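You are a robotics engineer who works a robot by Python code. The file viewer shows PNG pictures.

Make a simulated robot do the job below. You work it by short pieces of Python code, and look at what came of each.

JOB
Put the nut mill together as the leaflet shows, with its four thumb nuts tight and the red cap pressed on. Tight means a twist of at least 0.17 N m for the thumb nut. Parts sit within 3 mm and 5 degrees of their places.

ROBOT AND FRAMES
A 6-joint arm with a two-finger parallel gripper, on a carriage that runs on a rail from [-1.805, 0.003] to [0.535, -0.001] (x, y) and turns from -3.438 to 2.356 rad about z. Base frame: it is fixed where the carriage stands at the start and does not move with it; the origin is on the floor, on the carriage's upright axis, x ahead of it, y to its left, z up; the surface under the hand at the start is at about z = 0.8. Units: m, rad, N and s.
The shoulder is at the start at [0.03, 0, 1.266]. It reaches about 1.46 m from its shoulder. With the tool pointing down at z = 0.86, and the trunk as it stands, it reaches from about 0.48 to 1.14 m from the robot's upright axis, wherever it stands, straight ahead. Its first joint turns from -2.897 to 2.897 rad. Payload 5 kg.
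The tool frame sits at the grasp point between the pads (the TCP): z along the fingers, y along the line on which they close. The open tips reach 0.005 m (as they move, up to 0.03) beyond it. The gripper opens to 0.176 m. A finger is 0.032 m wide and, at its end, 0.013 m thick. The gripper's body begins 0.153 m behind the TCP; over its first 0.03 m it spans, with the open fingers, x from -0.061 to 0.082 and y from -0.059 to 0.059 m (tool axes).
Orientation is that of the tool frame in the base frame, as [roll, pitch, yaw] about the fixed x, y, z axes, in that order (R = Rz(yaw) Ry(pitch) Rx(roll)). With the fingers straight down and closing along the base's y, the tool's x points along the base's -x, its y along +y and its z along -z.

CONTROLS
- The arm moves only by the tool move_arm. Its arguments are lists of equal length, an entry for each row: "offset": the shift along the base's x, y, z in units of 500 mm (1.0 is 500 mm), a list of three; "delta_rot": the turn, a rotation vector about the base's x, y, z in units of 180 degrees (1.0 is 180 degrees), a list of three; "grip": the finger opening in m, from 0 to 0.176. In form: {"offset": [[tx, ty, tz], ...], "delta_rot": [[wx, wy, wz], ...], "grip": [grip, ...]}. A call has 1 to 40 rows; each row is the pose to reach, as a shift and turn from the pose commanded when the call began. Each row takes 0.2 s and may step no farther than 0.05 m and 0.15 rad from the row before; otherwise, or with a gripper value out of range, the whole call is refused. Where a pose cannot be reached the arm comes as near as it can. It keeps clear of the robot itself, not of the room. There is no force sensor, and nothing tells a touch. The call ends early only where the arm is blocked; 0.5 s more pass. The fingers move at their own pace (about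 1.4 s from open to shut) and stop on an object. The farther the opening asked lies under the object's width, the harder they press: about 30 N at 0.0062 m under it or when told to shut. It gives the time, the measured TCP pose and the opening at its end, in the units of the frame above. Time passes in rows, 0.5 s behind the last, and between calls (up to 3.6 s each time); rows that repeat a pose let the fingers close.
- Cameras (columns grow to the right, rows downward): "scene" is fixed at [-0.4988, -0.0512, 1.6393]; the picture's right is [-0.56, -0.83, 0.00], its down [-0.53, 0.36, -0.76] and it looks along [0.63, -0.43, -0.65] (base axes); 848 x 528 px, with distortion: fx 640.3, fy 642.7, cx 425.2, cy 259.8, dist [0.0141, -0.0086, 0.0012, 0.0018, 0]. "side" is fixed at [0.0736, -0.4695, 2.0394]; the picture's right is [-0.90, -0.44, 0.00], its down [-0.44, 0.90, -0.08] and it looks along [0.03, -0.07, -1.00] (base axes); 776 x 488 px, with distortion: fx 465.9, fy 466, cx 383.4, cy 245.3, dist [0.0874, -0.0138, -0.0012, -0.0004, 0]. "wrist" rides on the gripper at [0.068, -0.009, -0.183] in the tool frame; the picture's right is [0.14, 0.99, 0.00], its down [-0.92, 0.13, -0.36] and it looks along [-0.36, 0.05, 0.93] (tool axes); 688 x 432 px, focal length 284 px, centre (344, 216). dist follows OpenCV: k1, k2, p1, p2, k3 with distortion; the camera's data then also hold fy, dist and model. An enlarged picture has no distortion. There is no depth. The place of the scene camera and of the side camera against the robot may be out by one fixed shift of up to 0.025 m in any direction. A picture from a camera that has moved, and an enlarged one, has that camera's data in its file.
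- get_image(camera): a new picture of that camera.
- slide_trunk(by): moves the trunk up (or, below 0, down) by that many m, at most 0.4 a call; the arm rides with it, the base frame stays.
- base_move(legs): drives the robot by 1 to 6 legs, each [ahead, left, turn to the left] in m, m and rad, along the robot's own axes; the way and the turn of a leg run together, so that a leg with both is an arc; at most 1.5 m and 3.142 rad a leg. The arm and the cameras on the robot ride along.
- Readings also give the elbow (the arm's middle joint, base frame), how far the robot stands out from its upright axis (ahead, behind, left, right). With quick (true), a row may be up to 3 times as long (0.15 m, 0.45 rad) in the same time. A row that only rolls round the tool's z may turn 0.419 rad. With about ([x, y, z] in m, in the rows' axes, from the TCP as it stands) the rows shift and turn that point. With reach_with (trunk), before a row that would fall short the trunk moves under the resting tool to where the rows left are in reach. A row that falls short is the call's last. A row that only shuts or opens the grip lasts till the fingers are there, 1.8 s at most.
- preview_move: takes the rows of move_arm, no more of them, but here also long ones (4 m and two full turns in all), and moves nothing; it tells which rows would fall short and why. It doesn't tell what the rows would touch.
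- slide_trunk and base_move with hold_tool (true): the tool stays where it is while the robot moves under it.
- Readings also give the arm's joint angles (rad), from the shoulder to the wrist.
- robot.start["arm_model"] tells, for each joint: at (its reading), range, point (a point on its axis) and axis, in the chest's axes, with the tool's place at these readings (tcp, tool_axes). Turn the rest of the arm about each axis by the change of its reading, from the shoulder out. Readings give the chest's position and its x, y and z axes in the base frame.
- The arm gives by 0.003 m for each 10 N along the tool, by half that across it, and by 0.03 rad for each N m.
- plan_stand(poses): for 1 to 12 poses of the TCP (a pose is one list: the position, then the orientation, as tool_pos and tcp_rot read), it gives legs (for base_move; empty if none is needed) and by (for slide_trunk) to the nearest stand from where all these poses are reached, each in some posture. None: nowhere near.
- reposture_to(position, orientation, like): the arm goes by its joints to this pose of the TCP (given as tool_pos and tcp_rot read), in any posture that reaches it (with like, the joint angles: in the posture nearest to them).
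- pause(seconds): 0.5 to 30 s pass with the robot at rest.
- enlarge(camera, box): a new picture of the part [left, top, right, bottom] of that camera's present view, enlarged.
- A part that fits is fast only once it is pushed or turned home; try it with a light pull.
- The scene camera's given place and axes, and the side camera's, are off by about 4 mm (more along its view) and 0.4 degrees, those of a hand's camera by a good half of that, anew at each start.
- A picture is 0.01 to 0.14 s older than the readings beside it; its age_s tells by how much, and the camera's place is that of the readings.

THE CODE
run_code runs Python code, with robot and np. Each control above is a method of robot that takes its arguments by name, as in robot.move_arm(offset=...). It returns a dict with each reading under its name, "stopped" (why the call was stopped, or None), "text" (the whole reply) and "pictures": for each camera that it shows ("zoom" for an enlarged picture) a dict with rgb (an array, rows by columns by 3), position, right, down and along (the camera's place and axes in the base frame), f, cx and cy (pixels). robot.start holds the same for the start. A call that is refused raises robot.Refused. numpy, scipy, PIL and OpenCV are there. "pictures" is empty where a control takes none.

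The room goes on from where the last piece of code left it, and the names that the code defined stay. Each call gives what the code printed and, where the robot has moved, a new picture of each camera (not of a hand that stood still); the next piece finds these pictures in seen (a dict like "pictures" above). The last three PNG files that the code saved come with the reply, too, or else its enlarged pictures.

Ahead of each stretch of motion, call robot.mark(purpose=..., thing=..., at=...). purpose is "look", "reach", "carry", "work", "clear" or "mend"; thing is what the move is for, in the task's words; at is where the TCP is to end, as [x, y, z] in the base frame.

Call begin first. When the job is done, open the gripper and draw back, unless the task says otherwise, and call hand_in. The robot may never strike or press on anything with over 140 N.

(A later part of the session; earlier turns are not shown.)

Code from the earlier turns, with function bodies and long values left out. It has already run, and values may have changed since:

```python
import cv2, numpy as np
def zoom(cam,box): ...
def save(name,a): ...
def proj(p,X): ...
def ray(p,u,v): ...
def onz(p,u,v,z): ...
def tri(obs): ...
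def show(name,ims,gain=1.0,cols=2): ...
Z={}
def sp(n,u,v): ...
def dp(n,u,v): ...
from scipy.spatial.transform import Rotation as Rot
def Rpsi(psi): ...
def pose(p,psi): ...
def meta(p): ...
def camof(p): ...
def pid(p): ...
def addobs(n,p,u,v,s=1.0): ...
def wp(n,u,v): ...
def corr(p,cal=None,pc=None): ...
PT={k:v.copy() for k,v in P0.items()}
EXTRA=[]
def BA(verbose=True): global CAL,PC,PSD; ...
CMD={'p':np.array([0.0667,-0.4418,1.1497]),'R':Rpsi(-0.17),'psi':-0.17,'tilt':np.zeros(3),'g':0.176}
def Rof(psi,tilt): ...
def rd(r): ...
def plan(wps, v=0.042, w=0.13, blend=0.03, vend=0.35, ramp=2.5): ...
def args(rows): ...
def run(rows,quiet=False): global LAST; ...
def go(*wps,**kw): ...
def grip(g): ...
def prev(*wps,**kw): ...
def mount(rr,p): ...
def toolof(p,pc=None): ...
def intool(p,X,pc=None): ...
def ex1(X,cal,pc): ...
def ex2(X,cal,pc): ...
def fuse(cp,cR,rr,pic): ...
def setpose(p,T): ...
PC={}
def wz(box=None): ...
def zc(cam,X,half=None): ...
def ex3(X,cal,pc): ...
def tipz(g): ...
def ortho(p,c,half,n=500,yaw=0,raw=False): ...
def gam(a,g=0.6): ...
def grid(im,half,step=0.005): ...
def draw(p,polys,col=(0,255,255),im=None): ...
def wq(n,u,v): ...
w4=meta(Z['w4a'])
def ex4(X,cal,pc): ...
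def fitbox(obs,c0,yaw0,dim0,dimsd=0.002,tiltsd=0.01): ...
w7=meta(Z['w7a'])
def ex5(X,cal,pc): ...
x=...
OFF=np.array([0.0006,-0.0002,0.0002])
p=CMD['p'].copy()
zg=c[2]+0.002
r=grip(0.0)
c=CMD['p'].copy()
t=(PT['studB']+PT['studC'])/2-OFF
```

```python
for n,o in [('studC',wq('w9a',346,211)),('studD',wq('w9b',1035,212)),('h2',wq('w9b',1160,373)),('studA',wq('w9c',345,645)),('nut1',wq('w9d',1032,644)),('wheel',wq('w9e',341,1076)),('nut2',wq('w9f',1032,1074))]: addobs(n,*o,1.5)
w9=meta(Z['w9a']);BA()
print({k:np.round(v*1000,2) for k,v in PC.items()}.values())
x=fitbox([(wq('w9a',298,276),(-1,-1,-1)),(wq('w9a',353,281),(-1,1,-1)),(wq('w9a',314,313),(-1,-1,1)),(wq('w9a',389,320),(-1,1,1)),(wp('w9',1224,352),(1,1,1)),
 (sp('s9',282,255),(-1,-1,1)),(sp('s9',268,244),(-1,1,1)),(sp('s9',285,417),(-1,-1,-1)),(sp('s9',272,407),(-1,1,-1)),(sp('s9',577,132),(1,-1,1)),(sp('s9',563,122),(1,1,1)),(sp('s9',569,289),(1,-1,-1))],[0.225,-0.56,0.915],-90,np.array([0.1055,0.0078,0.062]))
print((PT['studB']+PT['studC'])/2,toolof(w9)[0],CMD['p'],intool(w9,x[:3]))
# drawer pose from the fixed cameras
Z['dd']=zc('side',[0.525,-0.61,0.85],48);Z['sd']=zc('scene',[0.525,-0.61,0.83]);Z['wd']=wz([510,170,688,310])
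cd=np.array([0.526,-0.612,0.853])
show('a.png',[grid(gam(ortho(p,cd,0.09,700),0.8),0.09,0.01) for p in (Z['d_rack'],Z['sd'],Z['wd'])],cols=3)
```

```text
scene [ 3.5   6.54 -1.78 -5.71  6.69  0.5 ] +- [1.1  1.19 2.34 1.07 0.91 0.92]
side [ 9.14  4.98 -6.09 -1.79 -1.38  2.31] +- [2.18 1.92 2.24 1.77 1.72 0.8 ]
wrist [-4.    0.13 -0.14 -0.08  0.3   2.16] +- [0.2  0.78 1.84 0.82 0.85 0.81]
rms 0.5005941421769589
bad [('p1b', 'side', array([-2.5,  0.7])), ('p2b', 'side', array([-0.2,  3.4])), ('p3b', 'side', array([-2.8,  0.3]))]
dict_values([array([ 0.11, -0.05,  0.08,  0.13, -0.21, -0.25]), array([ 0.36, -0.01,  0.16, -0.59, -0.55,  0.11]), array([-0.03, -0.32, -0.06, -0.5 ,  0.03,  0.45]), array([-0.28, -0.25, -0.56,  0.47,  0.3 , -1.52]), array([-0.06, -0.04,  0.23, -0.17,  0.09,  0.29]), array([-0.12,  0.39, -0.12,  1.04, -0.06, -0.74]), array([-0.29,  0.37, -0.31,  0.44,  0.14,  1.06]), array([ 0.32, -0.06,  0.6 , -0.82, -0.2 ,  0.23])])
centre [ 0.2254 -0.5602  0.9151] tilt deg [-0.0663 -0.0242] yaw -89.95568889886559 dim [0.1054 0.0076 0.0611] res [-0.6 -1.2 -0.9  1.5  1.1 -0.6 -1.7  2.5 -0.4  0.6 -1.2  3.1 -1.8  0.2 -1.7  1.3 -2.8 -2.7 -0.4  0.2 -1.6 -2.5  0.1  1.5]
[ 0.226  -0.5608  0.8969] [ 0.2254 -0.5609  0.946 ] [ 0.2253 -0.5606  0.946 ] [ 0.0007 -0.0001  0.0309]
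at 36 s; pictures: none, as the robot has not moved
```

View /workdir/runs/start0/a.png

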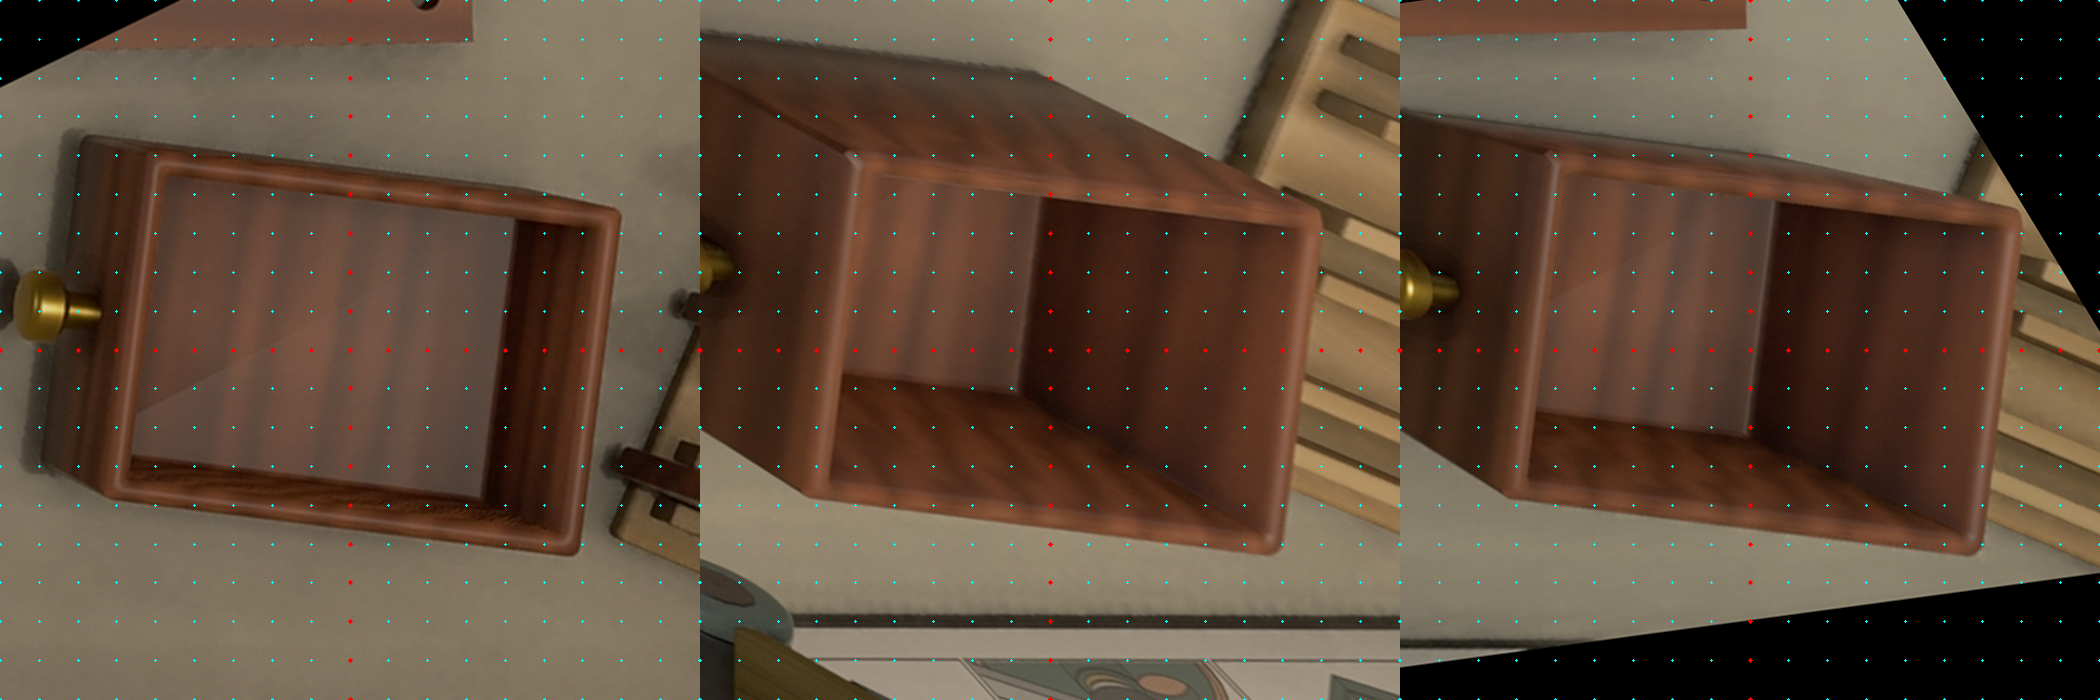

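```python
p=CMD['p']+[0.0005,-0.0006,0]
robot.mark(purpose='carry',thing='wall panel',at=[p[0],p[1],0.8765])
go(dict(p=[p[0],p[1],0.942],v=0.004),dict(p=[p[0],p[1],0.93],v=0.007),dict(p=[p[0],p[1],0.885],v=0.015),dict(p=[p[0],p[1],0.8765],v=0.006))
for k,n in zip('abcd',['studC','studD','studA','studB']): Z['w10'+k]=zc('wrist',PT[n])
show('b.png',[gam(Z['w10'+k]['rgb'],0.65) for k in 'abcd'],cols=2)
# drawer model overlay
def circ(c,r,n=[0,0,1]):
    n=np.array(n,float);n/=np.linalg.norm(n);a=np.cross(n,[0.1,0.9,0.2]);a/=np.linalg.norm(a);b=np.cross(n,a);t=np.linspace(0,2*np.pi,49)
    return np.array(c)+r*(np.outer(np.cos(t),a)+np.outer(np.sin(t),b))
def boxl(c,dim,R):
    E=[];s=[-1,1]
    for ax in range(3):
        for a in s:
            for b in s:
                v=np.zeros((2,3));v[:,ax]=s;v[:,(ax+1)%3]=a;v[:,(ax+2)%3]=b;E.append(np.array(c)+R.apply(v*np.array(dim)/2))
    return E
Rd=Rot.from_euler('z',-7,degrees=True);cD=np.array([0.5297,-0.613,0.827])
X,e=tri([(corr(Z['s_rack']),1390-848,441),(corr(Z['d_rack']),1391-776,389)]);print(X,e,Rd.inv().apply(X-cD))
mod=boxl(cD,[0.123,0.09,0.055],Rd)+[circ(X,0.009,Rd.apply([1,0,0]))]
show('a.png',[draw(Z['s_rack'],mod),draw(Z['d_rack'],mod),draw(Z['wd'],mod),zc('scene',[0.25,-0.56,0.86])['rgb']],1.3)
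```

```text
t 37.5 n 9 pos [ 0.2258 -0.5609  0.8762] psi -90.2 err mm [ 0.   0.3 -0.3] mrad [ 2.  -1.6 -1.3] open 0.008 q6 -0.525 stop None
[ 0.4504 -0.6031  0.8304] [0.0006988516059912016, 0.0006988516059910196] [-0.0799  0.0001  0.0034]
at 38 s; pictures: scene, wrist, side, b.png, a.png
```

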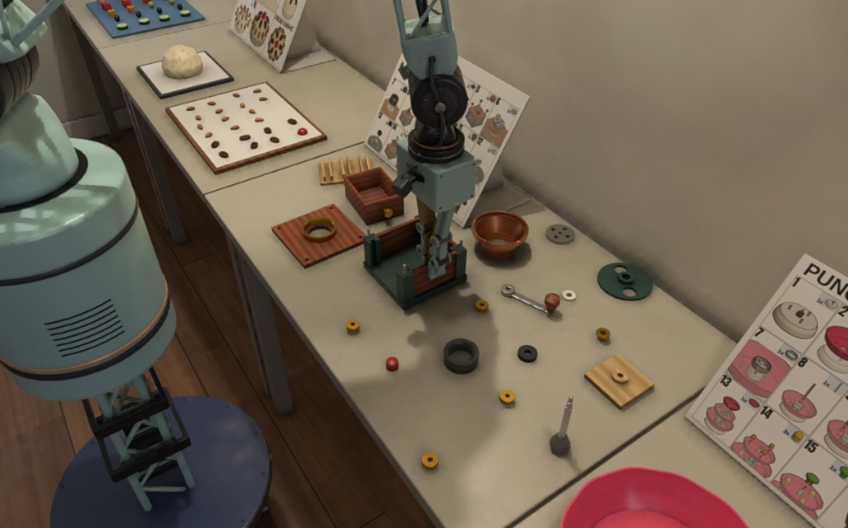

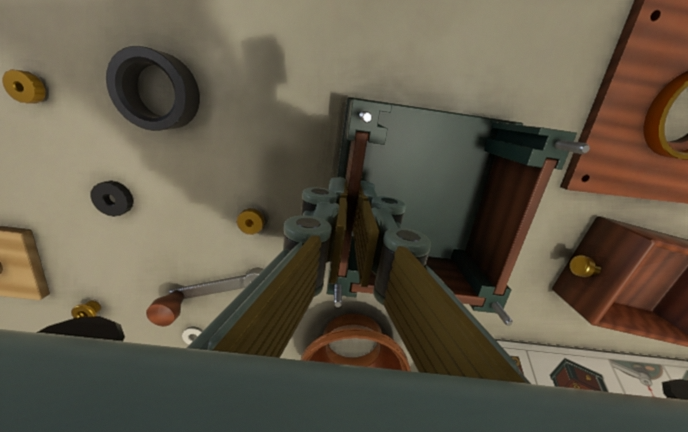

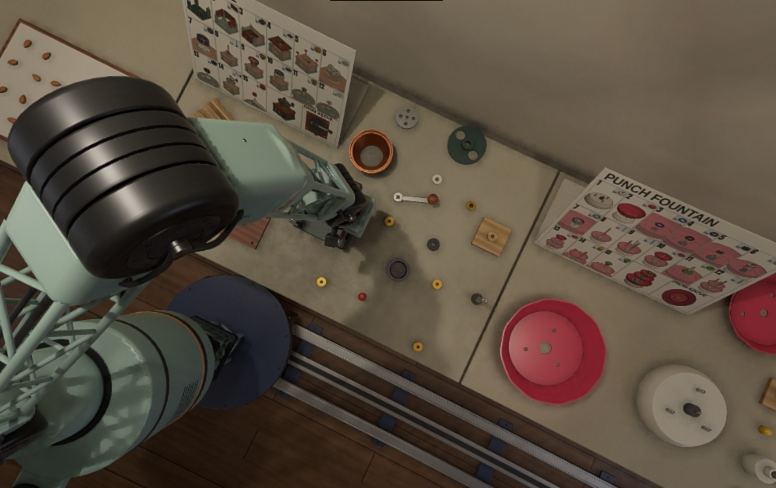

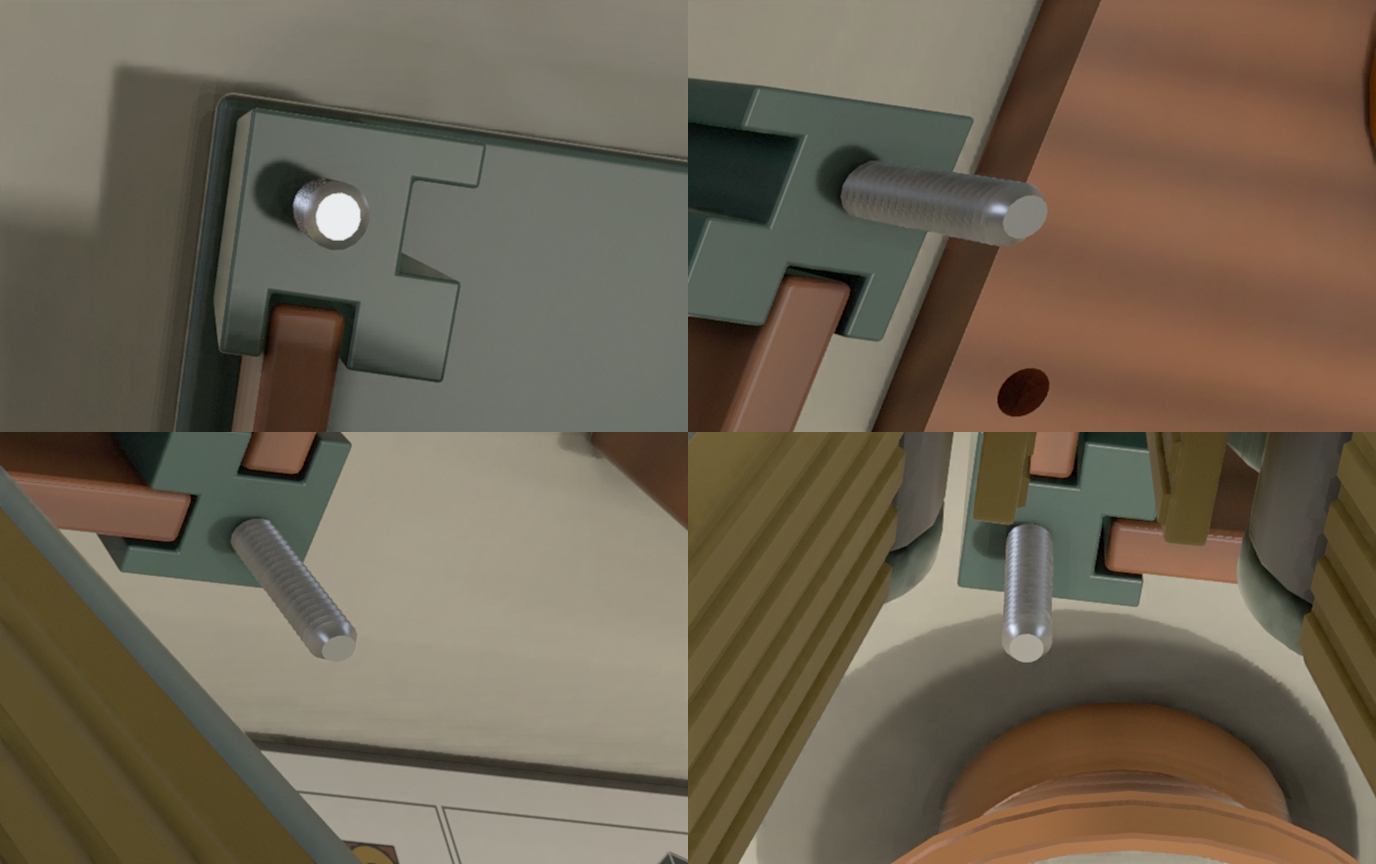

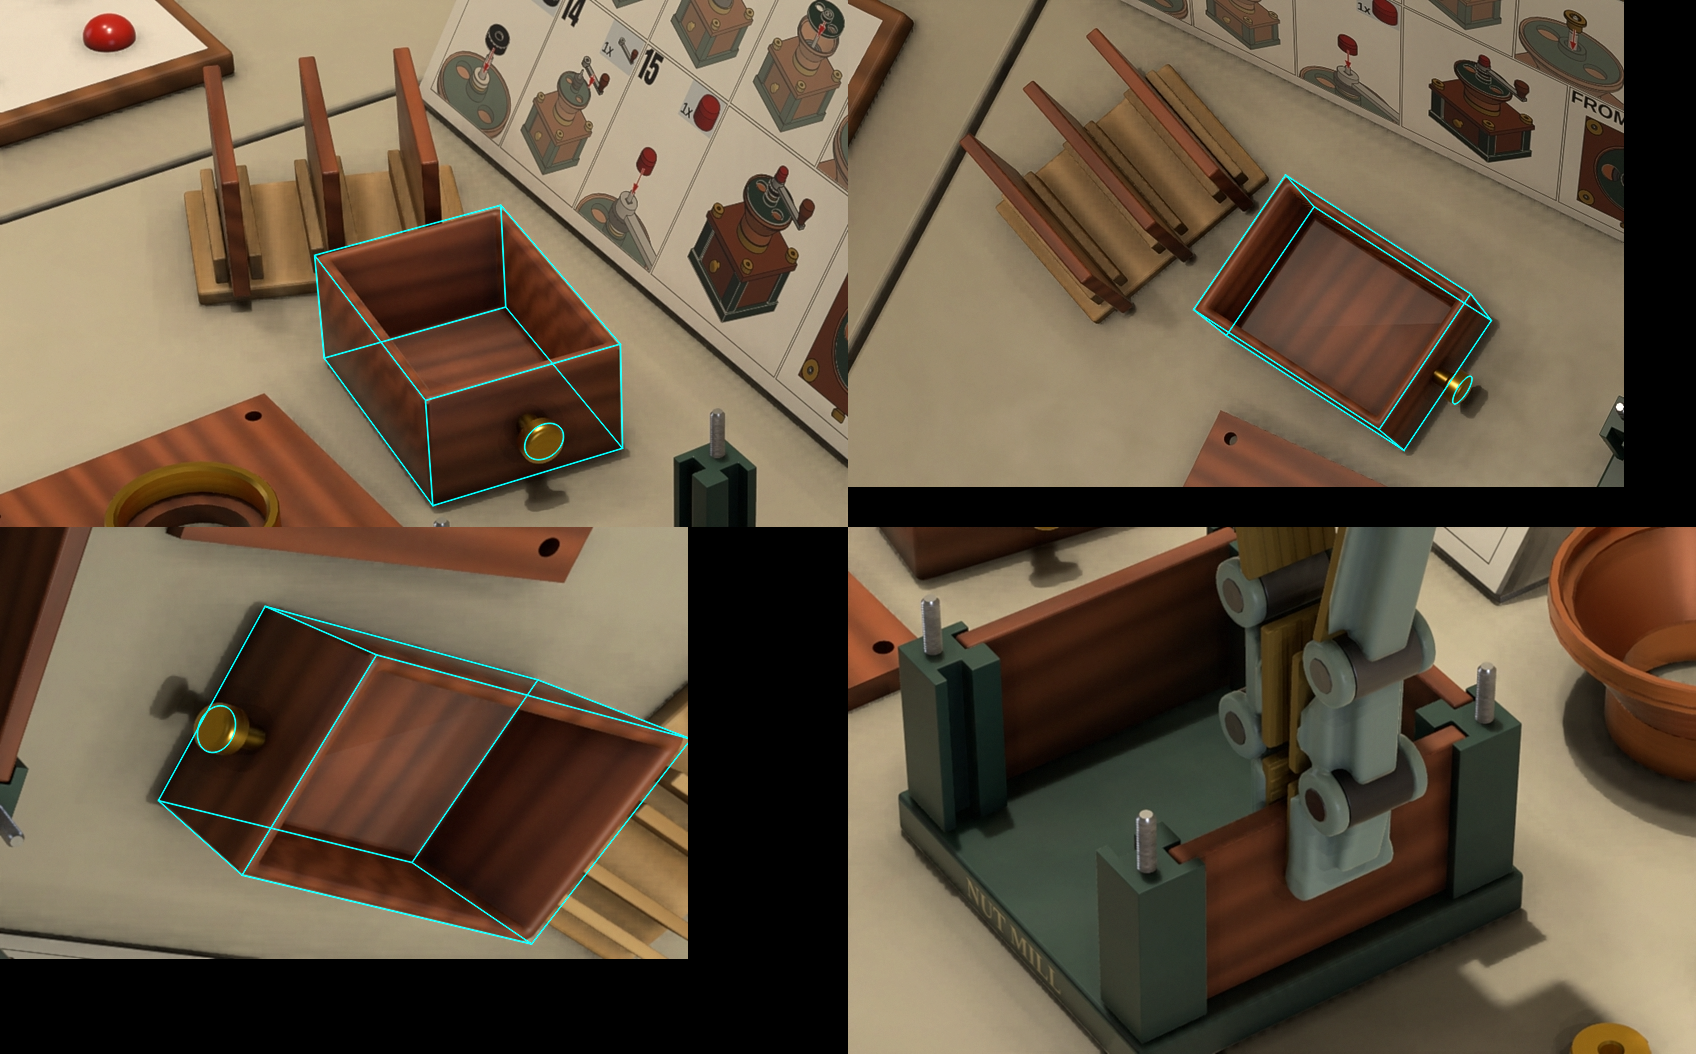

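```python
for n,o in [('studC',wq('w10a',338,216)),('studD',wq('w10b',1025,216)),('h2',wq('w10b',1023,392)),('studA',wq('w10c',338,646)),('studB',wq('w10d',1026,647))]: addobs(n,*o,1.5)
BA(False);print([PT['stud'+k] for k in 'ABCD'])
p=CMD['p'].copy()
robot.mark(purpose='clear',thing='wall panel',at=[p[0],p[1],0.945])
grip(0.022)
c=cD+Rd.apply([-0.0585,0,0])-OFF;zg=0.8687
robot.mark(purpose='reach',thing='drawer',at=[c[0],c[1],zg])
go(dict(p=[p[0],p[1],0.945],v=0.03),dict(p=[p[0]+0.05,p[1]-0.01,0.96]),dict(p=[c[0]-0.03,c[1]+0.005,0.945],psi=-97,g=0.017),dict(p=[c[0],c[1],0.91],v=0.03),dict(p=[c[0],c[1],zg],v=0.015))
a=zc('scene',[c[0],c[1],0.85])
r=grip(0.0)
assert 0.003<r['opening']<0.01
robot.mark(purpose='carry',thing='drawer',at=[0.288,-0.499,0.884])
go(dict(p=[c[0],c[1],zg+0.02],v=0.012))
Z['s11']=zc('scene',[0.52,-0.61,0.86]);Z['w11']=wz([300,100,688,330])
show('a.png',[a,draw(Z['s11'],boxl(cD+[0,0,0.02],[0.123,0.09,0.055],Rd)),draw(Z['w11'],boxl(cD+[0,0,0.02],[0.123,0.09,0.055],Rd))],1.3)
```

```text
[array([ 0.3508, -0.6235,  0.8968]), array([ 0.2257, -0.6233,  0.8968]), array([ 0.2259, -0.4982,  0.8969]), array([ 0.3512, -0.4984,  0.8968])]
t 38.3 n 1 pos [ 0.2259 -0.5609  0.8761] psi -90.2 err mm [ 0.1  0.3 -0.4] mrad [ 2.  -1.6 -1.3] open 0.0213 q6 -0.524 stop None
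t 41.5 n 14 pos [ 0.4733 -0.6059  0.8687] psi -97.0 err mm [ 2.3 -0.2  0. ] mrad [0.3 2.6 0.4] open 0.0177 q6 0.01 stop None
t 42.3 n 1 pos [ 0.4732 -0.6061  0.8684] psi -97.0 err mm [ 2.2 -0.4 -0.3] mrad [0.3 2.6 0.4] open 0.006 q6 0.009 stop None
t 43.6 n 4 pos [ 0.4731 -0.606   0.8893] psi -97.0 err mm [ 2.1 -0.3  0.6] mrad [0.6 4.6 0.4] open 0.006 q6 0.019 stop None
at 44 s; pictures: scene, wrist, side, a.png
```

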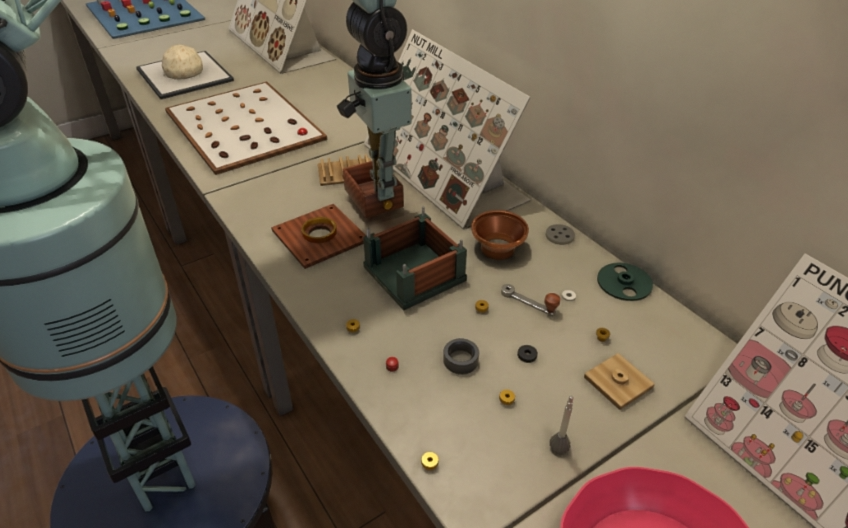

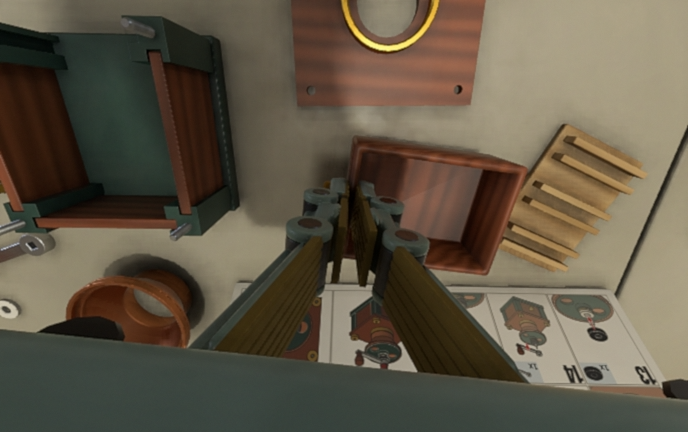

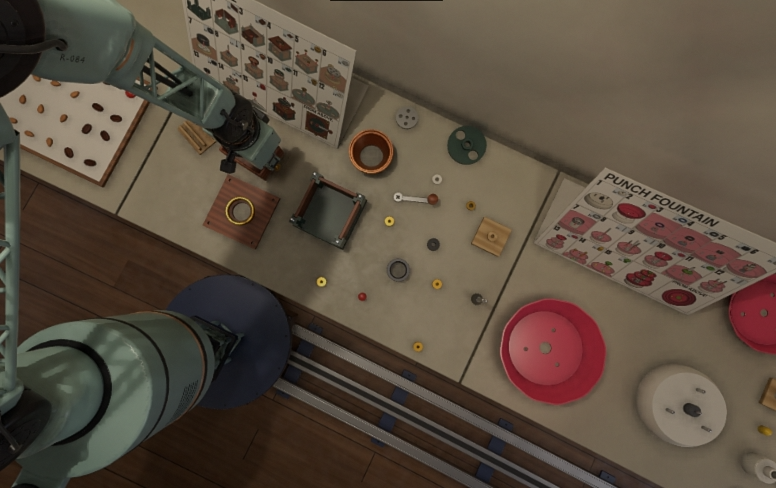

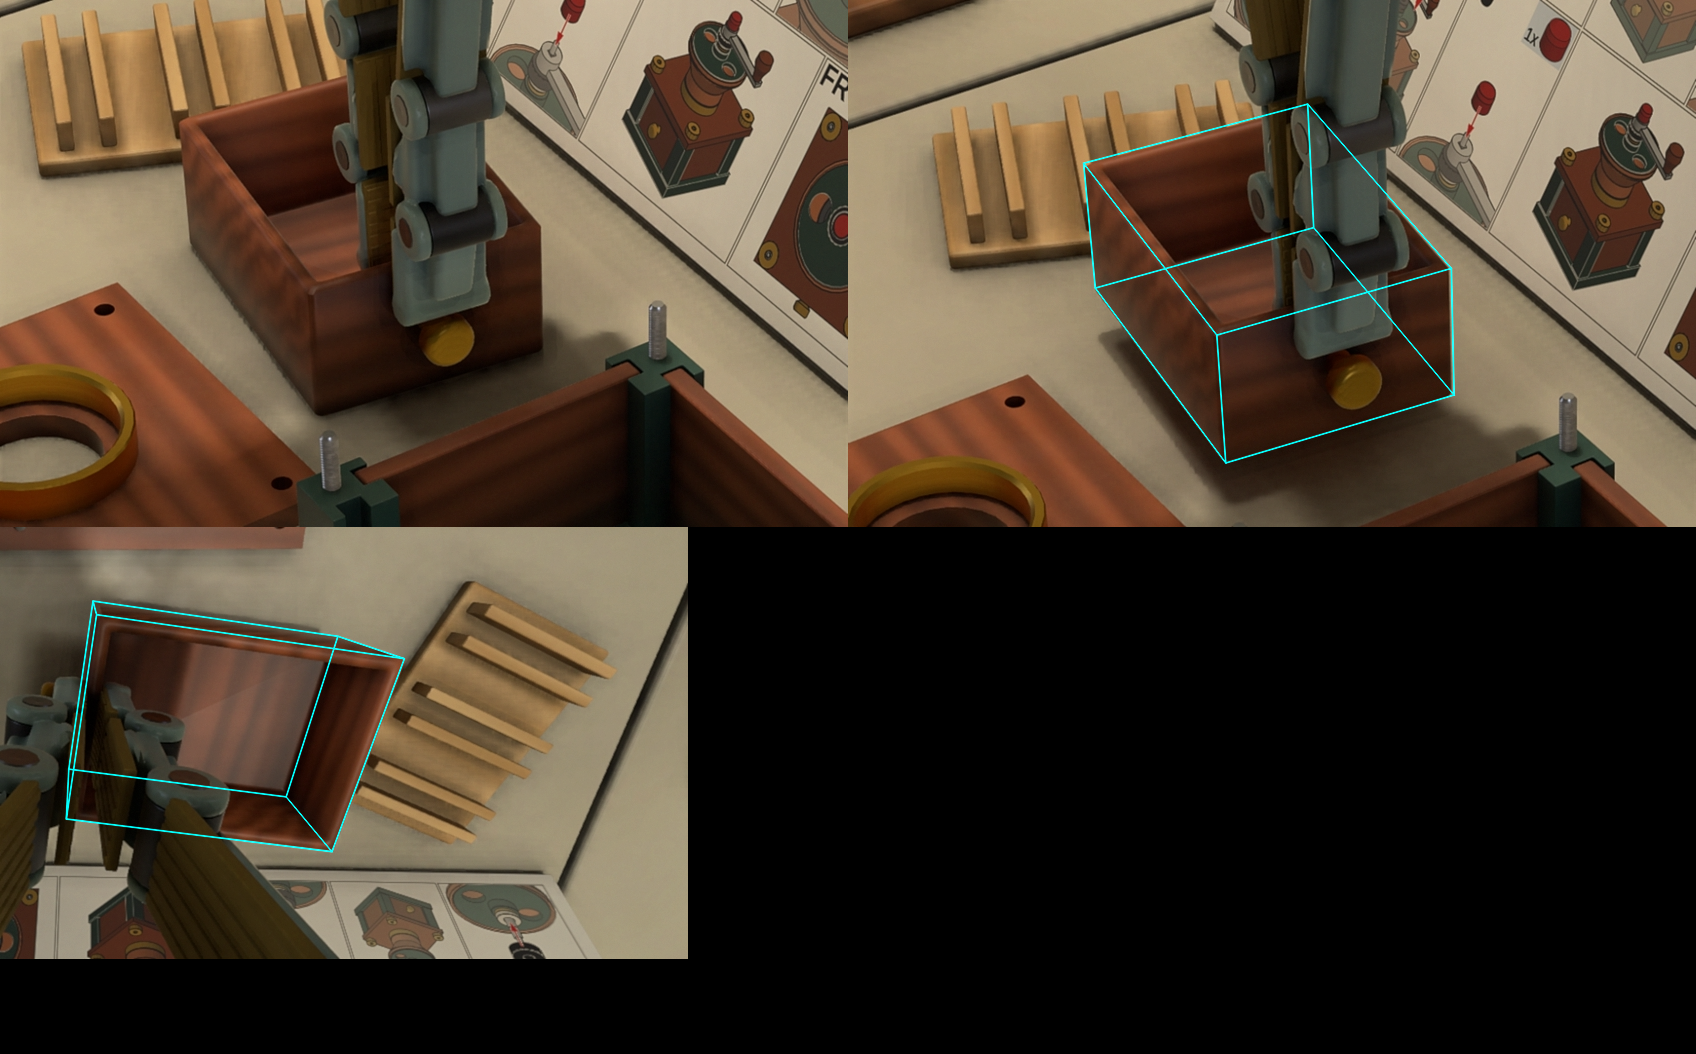

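```python
MC=np.mean([PT['stud'+k] for k in 'ABCD'],0);print(MC)
p=CMD['p'].copy();t=np.array([MC[0]-0.0006,-0.40,0.951])
w=[dict(p=[p[0],p[1]+0.005,0.95],v=0.03),dict(p=[p[0]-0.02,p[1]+0.05,0.99],psi=-110),dict(p=[t[0]+0.01,t[1]-0.01,0.99],psi=-180.1),dict(p=t,v=0.02)]
prev(*w)
robot.mark(purpose='carry',thing='drawer',at=[t[0],-0.499,0.884])
go(*w)
def drw(p): return boxl([p[0]+0.0006,p[1]-0.0585,p[2]-0.0417],[0.09,0.123,0.055],Rot.identity())
base=boxl([MC[0],MC[1],0.8067],[0.148,0.148,0.0145],Rot.identity())
Z['s12']=zc('scene',[0.288,-0.48,0.87],80);Z['w12']=wz([300,60,688,330]);Z['d12']=zc('side',[0.288,-0.48,0.87])
for k,n in zip('abcd',['studD','studC','studA','studB']): Z['w12'+k]=zc('wrist',PT[n])
show('a.png',[draw(Z[k],drw(CMD['p'])+base) for k in('s12','w12','d12')],1.3)
show('b.png',[gam(Z['w12'+k]['rgb'],0.65) for k in 'abcd'],cols=2)
```

```text
[ 0.2884 -0.5609  0.8968]
17 every row is in reach
t 47.3 n 17 pos [ 0.2883 -0.3995  0.9513] psi -180.1 err mm [0.5 0.5 0.3] mrad [ 4.6 -2.  -1.3] open 0.006 q6 0.963 stop None
at 47 s; pictures: scene, wrist, side, a.png, b.png
```

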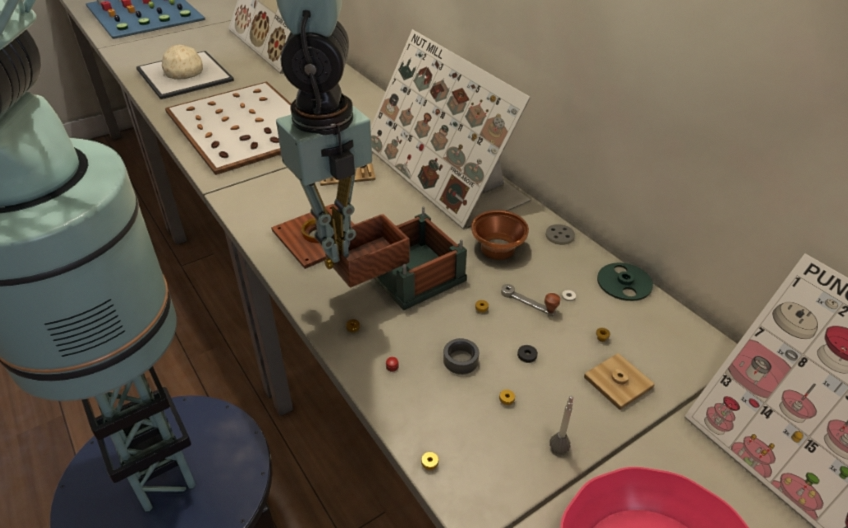

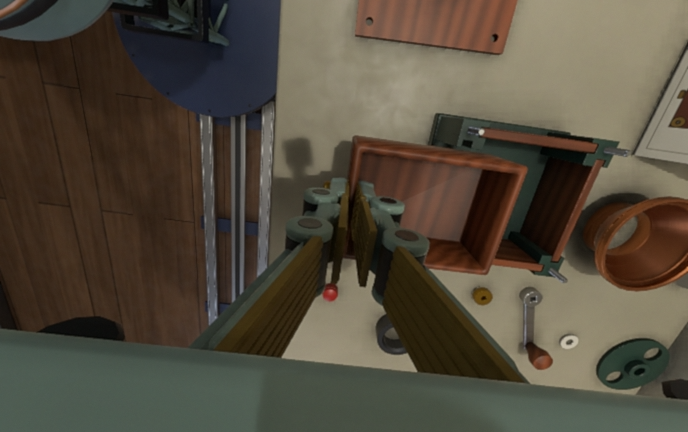

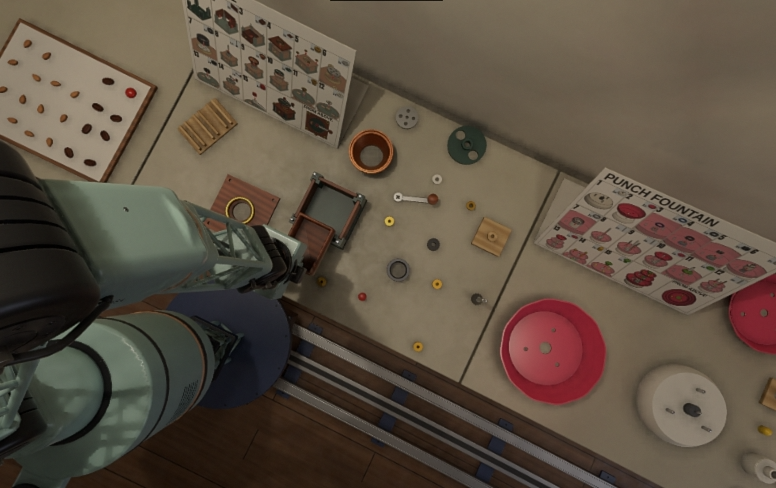

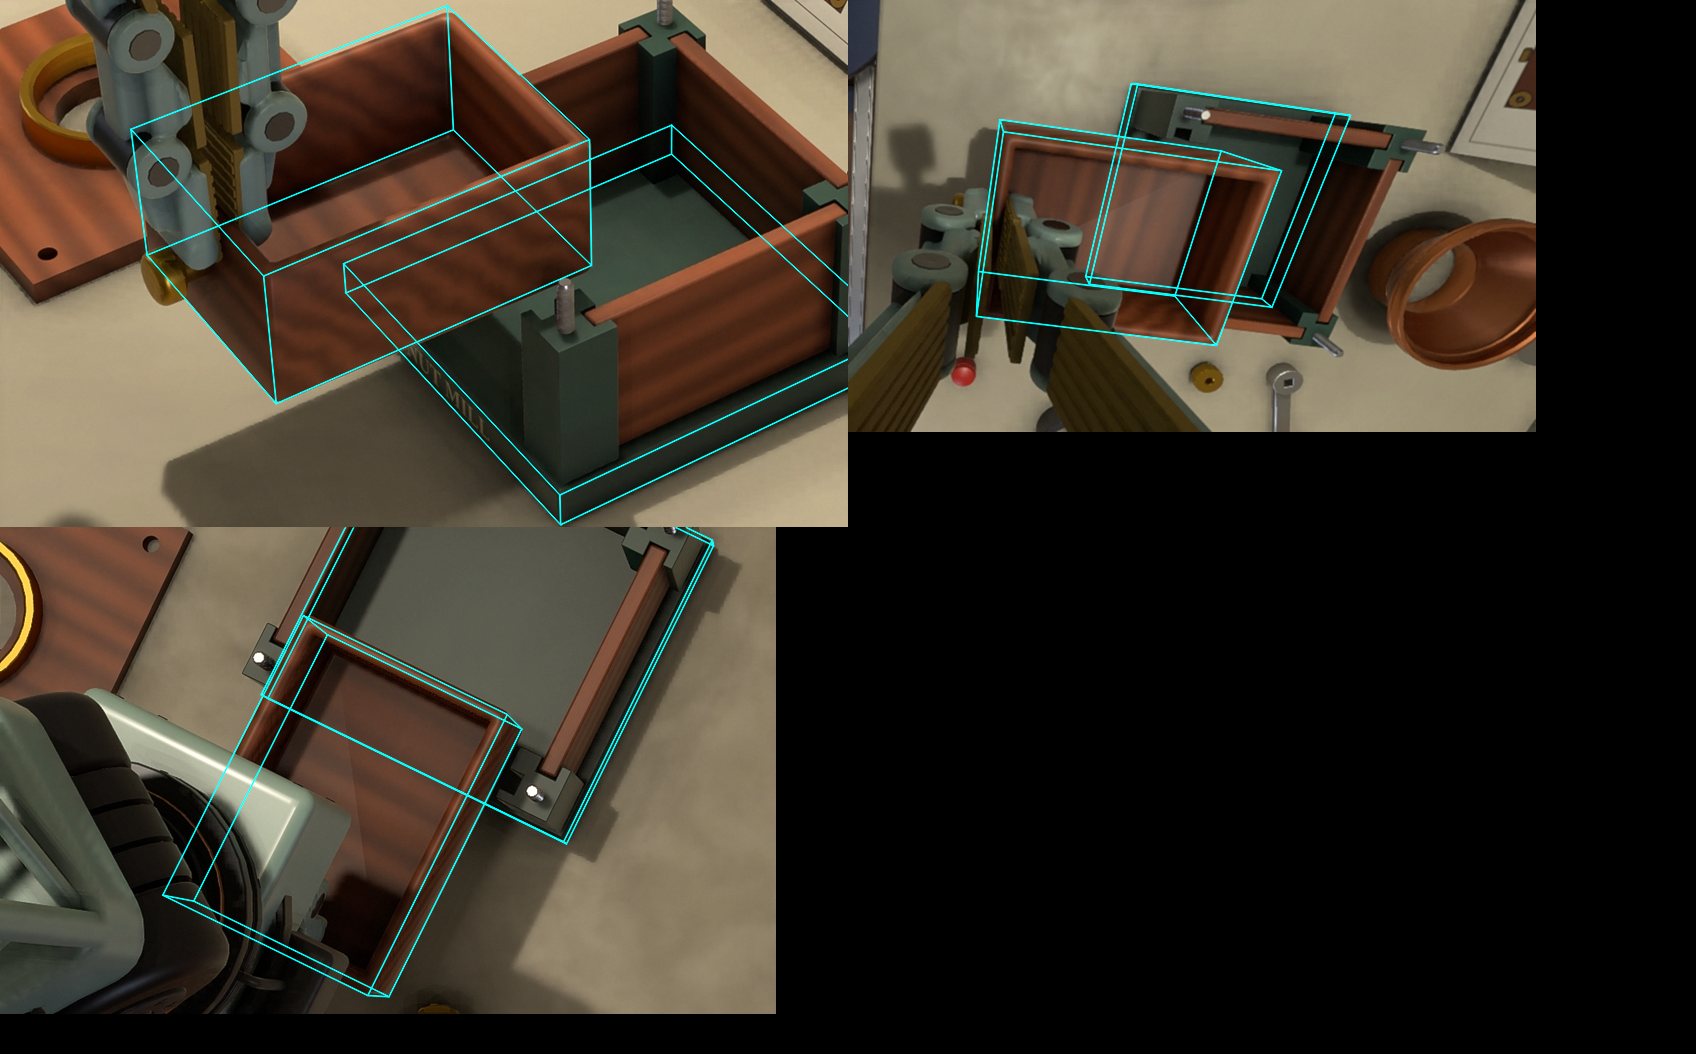

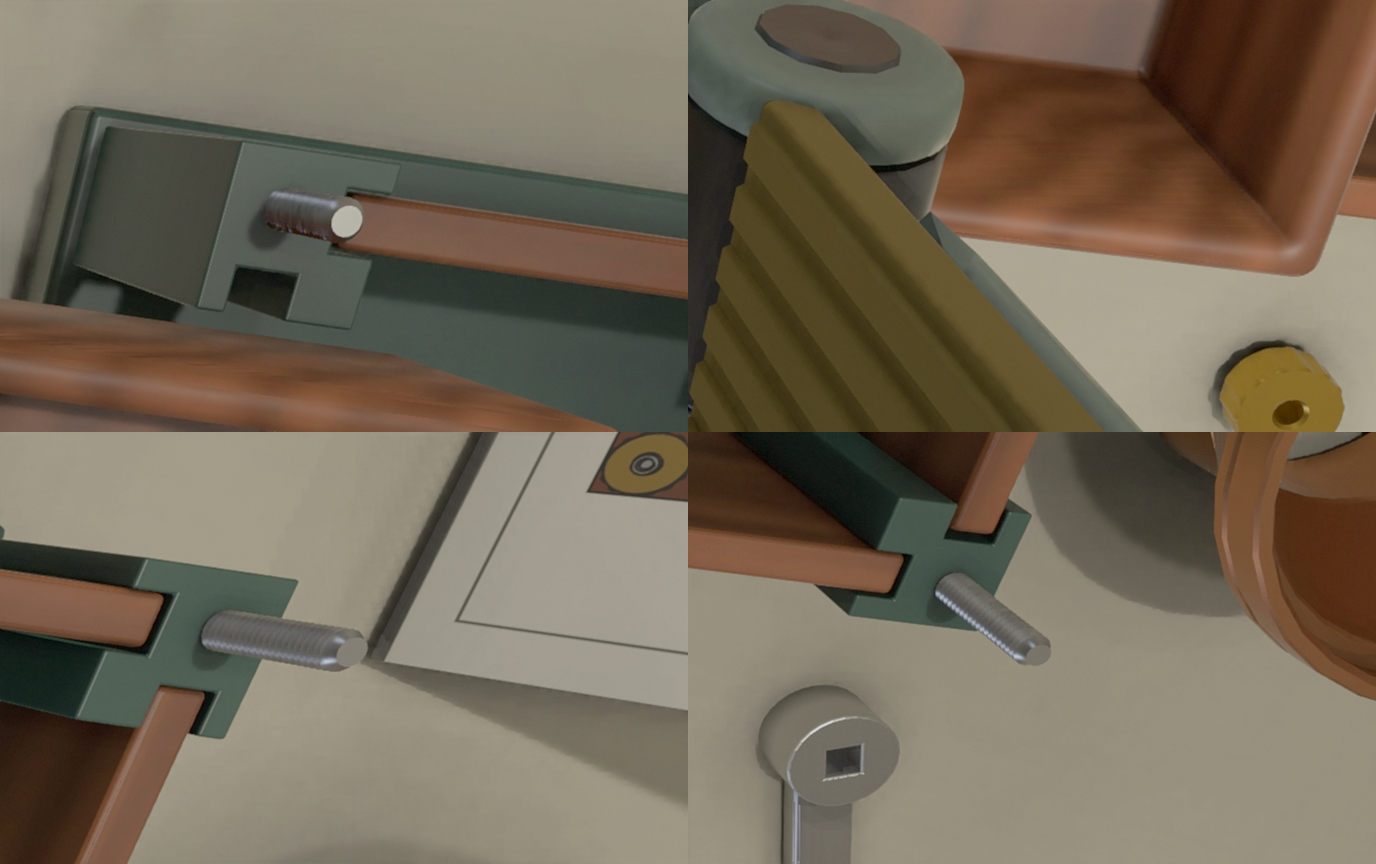

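```python
for n,o in [('studD',wq('w12a',347,220)),('nut1',wq('w12b',1291,413)),('studA',wq('w12c',350,652)),('studB',wq('w12d',1037,654)),('hub',wq('w12d',844,761))]: addobs(n,*o,1.5)
BA();print([PT['stud'+k] for k in 'ABCD']);print({k:np.round(v*1000,2) for k,v in PC.items()}.values())
MC=np.mean([PT['stud'+k] for k in 'ABCD'],0)
p=CMD['p'].copy();yt=MC[1]+0.0035+0.0585
robot.mark(purpose='carry',thing='drawer',at=[p[0],yt,0.8838])
go(dict(p=[p[0],p[1],0.895],v=0.018),dict(p=[p[0],p[1]-0.002,0.8853],v=0.008),dict(p=[p[0],yt+0.012,0.885],v=0.018),dict(p=[p[0],yt,0.8838],v=0.006))
Z['s13']=zc('scene',[0.288,-0.55,0.86],80);Z['w13']=wz([320,100,600,310]);Z['d13']=zc('side',[0.288,-0.56,0.87])
show('a.png',[Z[k] for k in('s13','w13','d13')],1.4)
```

```text
scene [ 3.32  6.71 -1.8  -5.7   6.84  0.02] +- [1.02 1.17 2.32 1.03 0.89 0.85]
side [ 9.14  5.41 -6.02 -1.53 -1.02  2.11] +- [2.15 1.89 2.22 1.73 1.68 0.78]
wrist [-3.91 -0.03 -0.17 -0.01 -0.13  1.83] +- [0.18 0.76 1.84 0.72 0.72 0.76]
rms 0.49756622837815007
bad [('p1b', 'side', array([-2.5,  0.7])), ('p2b', 'side', array([-0.2,  3.4])), ('p3b', 'side', array([-2.8,  0.3]))]
[array([ 0.3508, -0.6235,  0.8969]), array([ 0.2257, -0.6233,  0.8969]), array([ 0.2259, -0.4982,  0.8969]), array([ 0.3511, -0.4985,  0.8968])]
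dict_values([array([ 0.1 , -0.04,  0.07,  0.18, -0.15, -0.24]), array([ 0.34,  0.04,  0.17, -0.45, -0.4 ,  0.14]), array([-0.12, -0.41, -0.07, -0.76,  0.17,  0.45]), array([ 0.21, -0.07,  0.17, -0.17, -0.82,  0.4 ]), array([-0.31, -0.22, -0.48,  0.55,  0.35, -1.54]), array([-0.1 , -0.02,  0.3 , -0.1 ,  0.17,  0.26]), array([-0.22,  0.32, -0.12,  0.78,  0.11, -0.79]), array([-0.43,  0.3 , -0.31,  0.22,  0.33,  1.09]), array([ 0.17,  0.11, -0.25,  0.9 , -0.48, -0.24]), array([ 0.33, -0.02,  0.54, -0.78, -0.22,  0.25])])
t 50.3 n 13 pos [ 0.2897 -0.4975  0.8853] psi -180.1 err mm [1.9 1.4 1.5] mrad [-4.6 -2.   2.7] open 0.006 q6 0.991 stop None
at 50 s; pictures: scene, wrist, side, a.png
```

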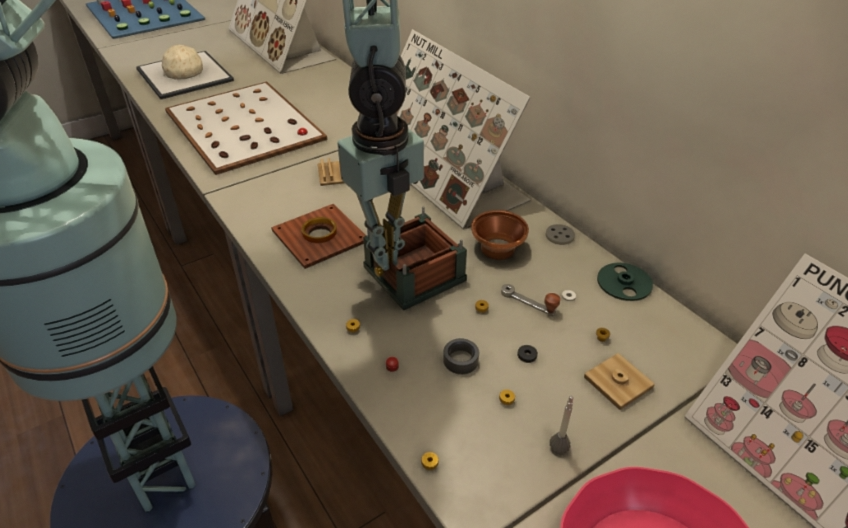

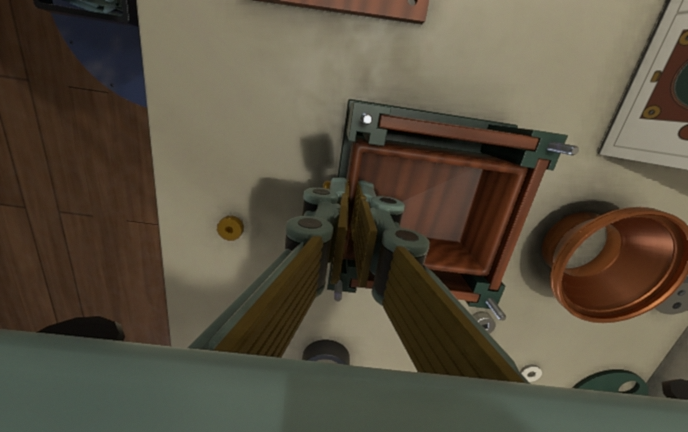

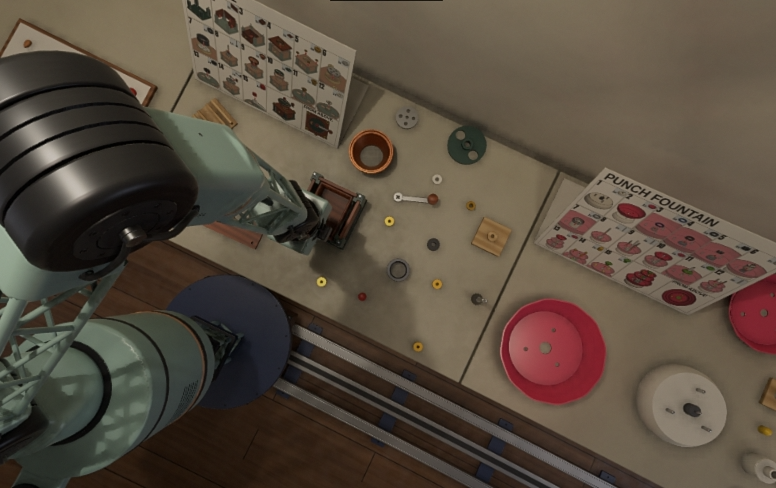

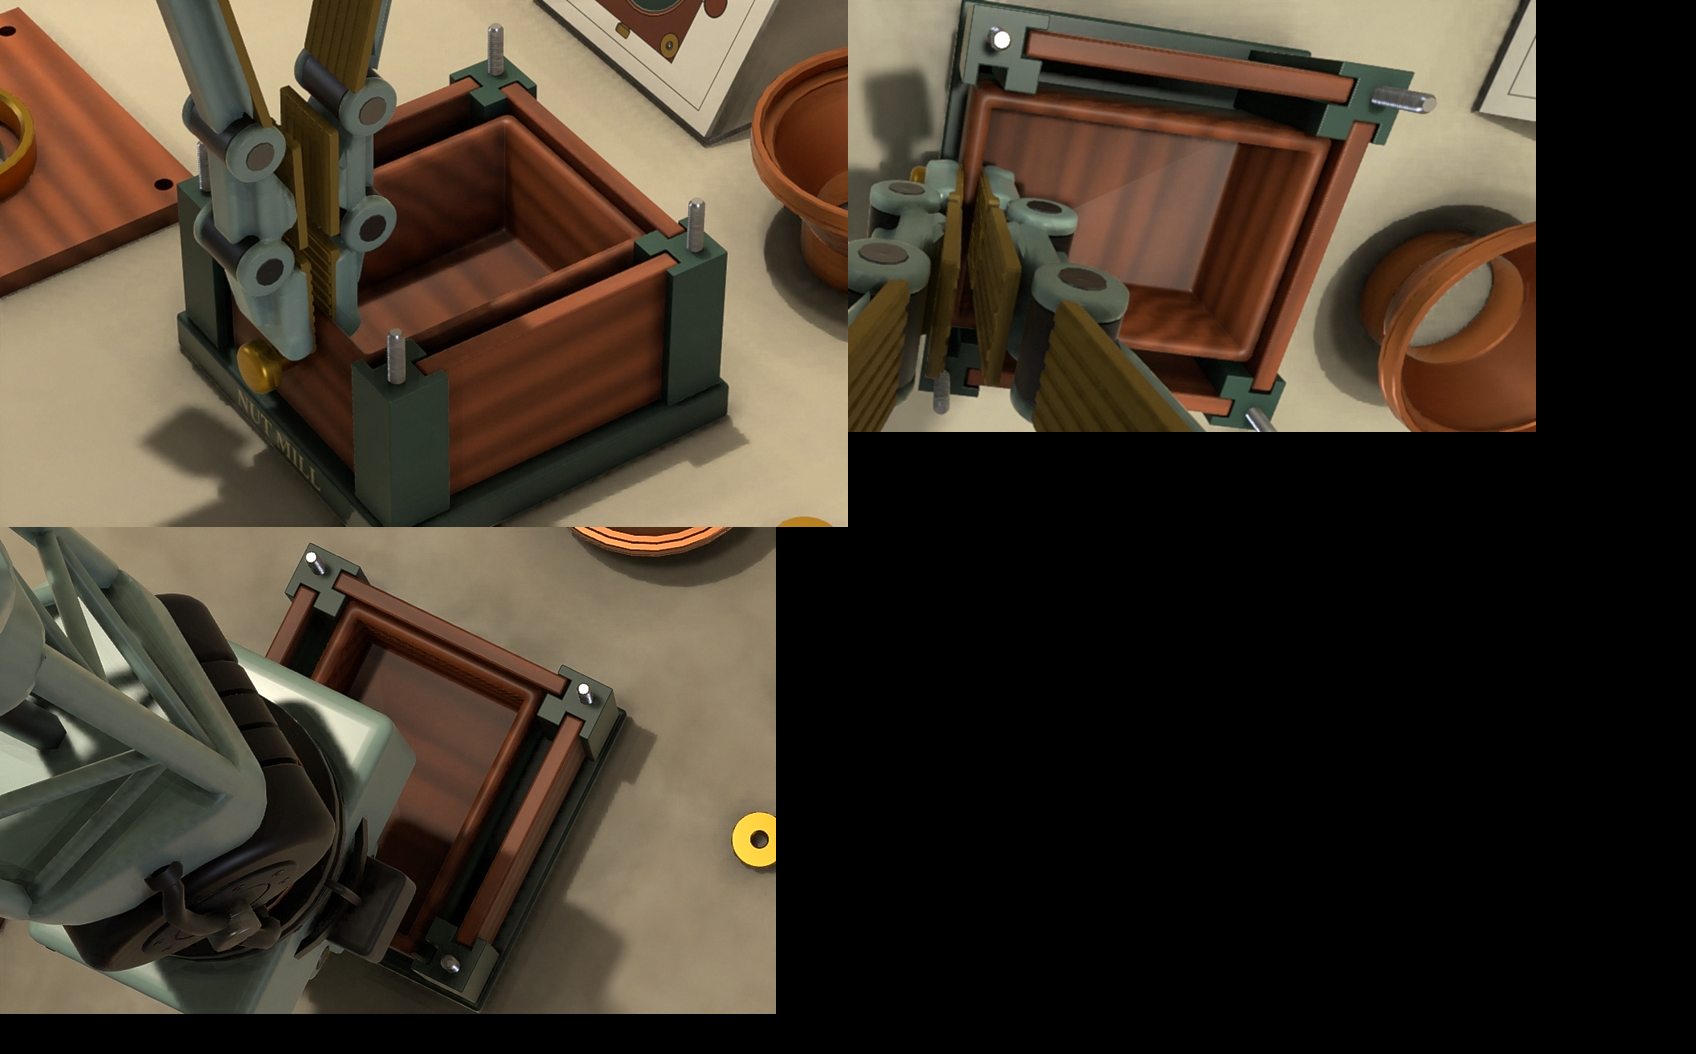

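```python
d=zc('side',[0.27,-0.61,0.87],35)
c=np.array([MC[0],MC[1]-0.0585,0.8675])
ims=[grid(gam(ortho(p,c,0.06,600),0.8),0.06,0.005) for p in (d,Z['s13'],Z['w13'])]
show('a.png',ims,cols=3)
Hh_=np.array([PT['h%d'%i] for i in (1,2,3,4)]);TC=Hh_.mean(0);print(Hh_,TC,PT['collar'])
e=(Hh_[0]-Hh_[1]+Hh_[3]-Hh_[2])/2;f=(Hh_[3]-Hh_[0]+Hh_[2]-Hh_[1])/2
ty=(np.degrees(np.arctan2(e[1],e[0]))+np.degrees(np.arctan2(f[1],f[0]))-90)/2;print(ty,np.linalg.norm(e),np.linalg.norm(f))
mod=boxl(TC-[0,0,0.0045],[0.148,0.148,0.009],Rot.from_euler('z',ty,degrees=True))
show('b.png',[draw(Z['s_top'],mod),draw(Z['d_top'],mod)],1.3)
```

```text
[[ 0.5625 -0.5229  0.8085]
 [ 0.4376 -0.5256  0.8084]
 [ 0.435  -0.4008  0.8084]
 [ 0.5599 -0.3981  0.8085]] [ 0.4988 -0.4618  0.8084] [ 0.4985 -0.4621  0.8217]
1.2065032797968698 0.1249182293219994 0.12482101673544263
at 50 s; pictures: a.png, b.png
```

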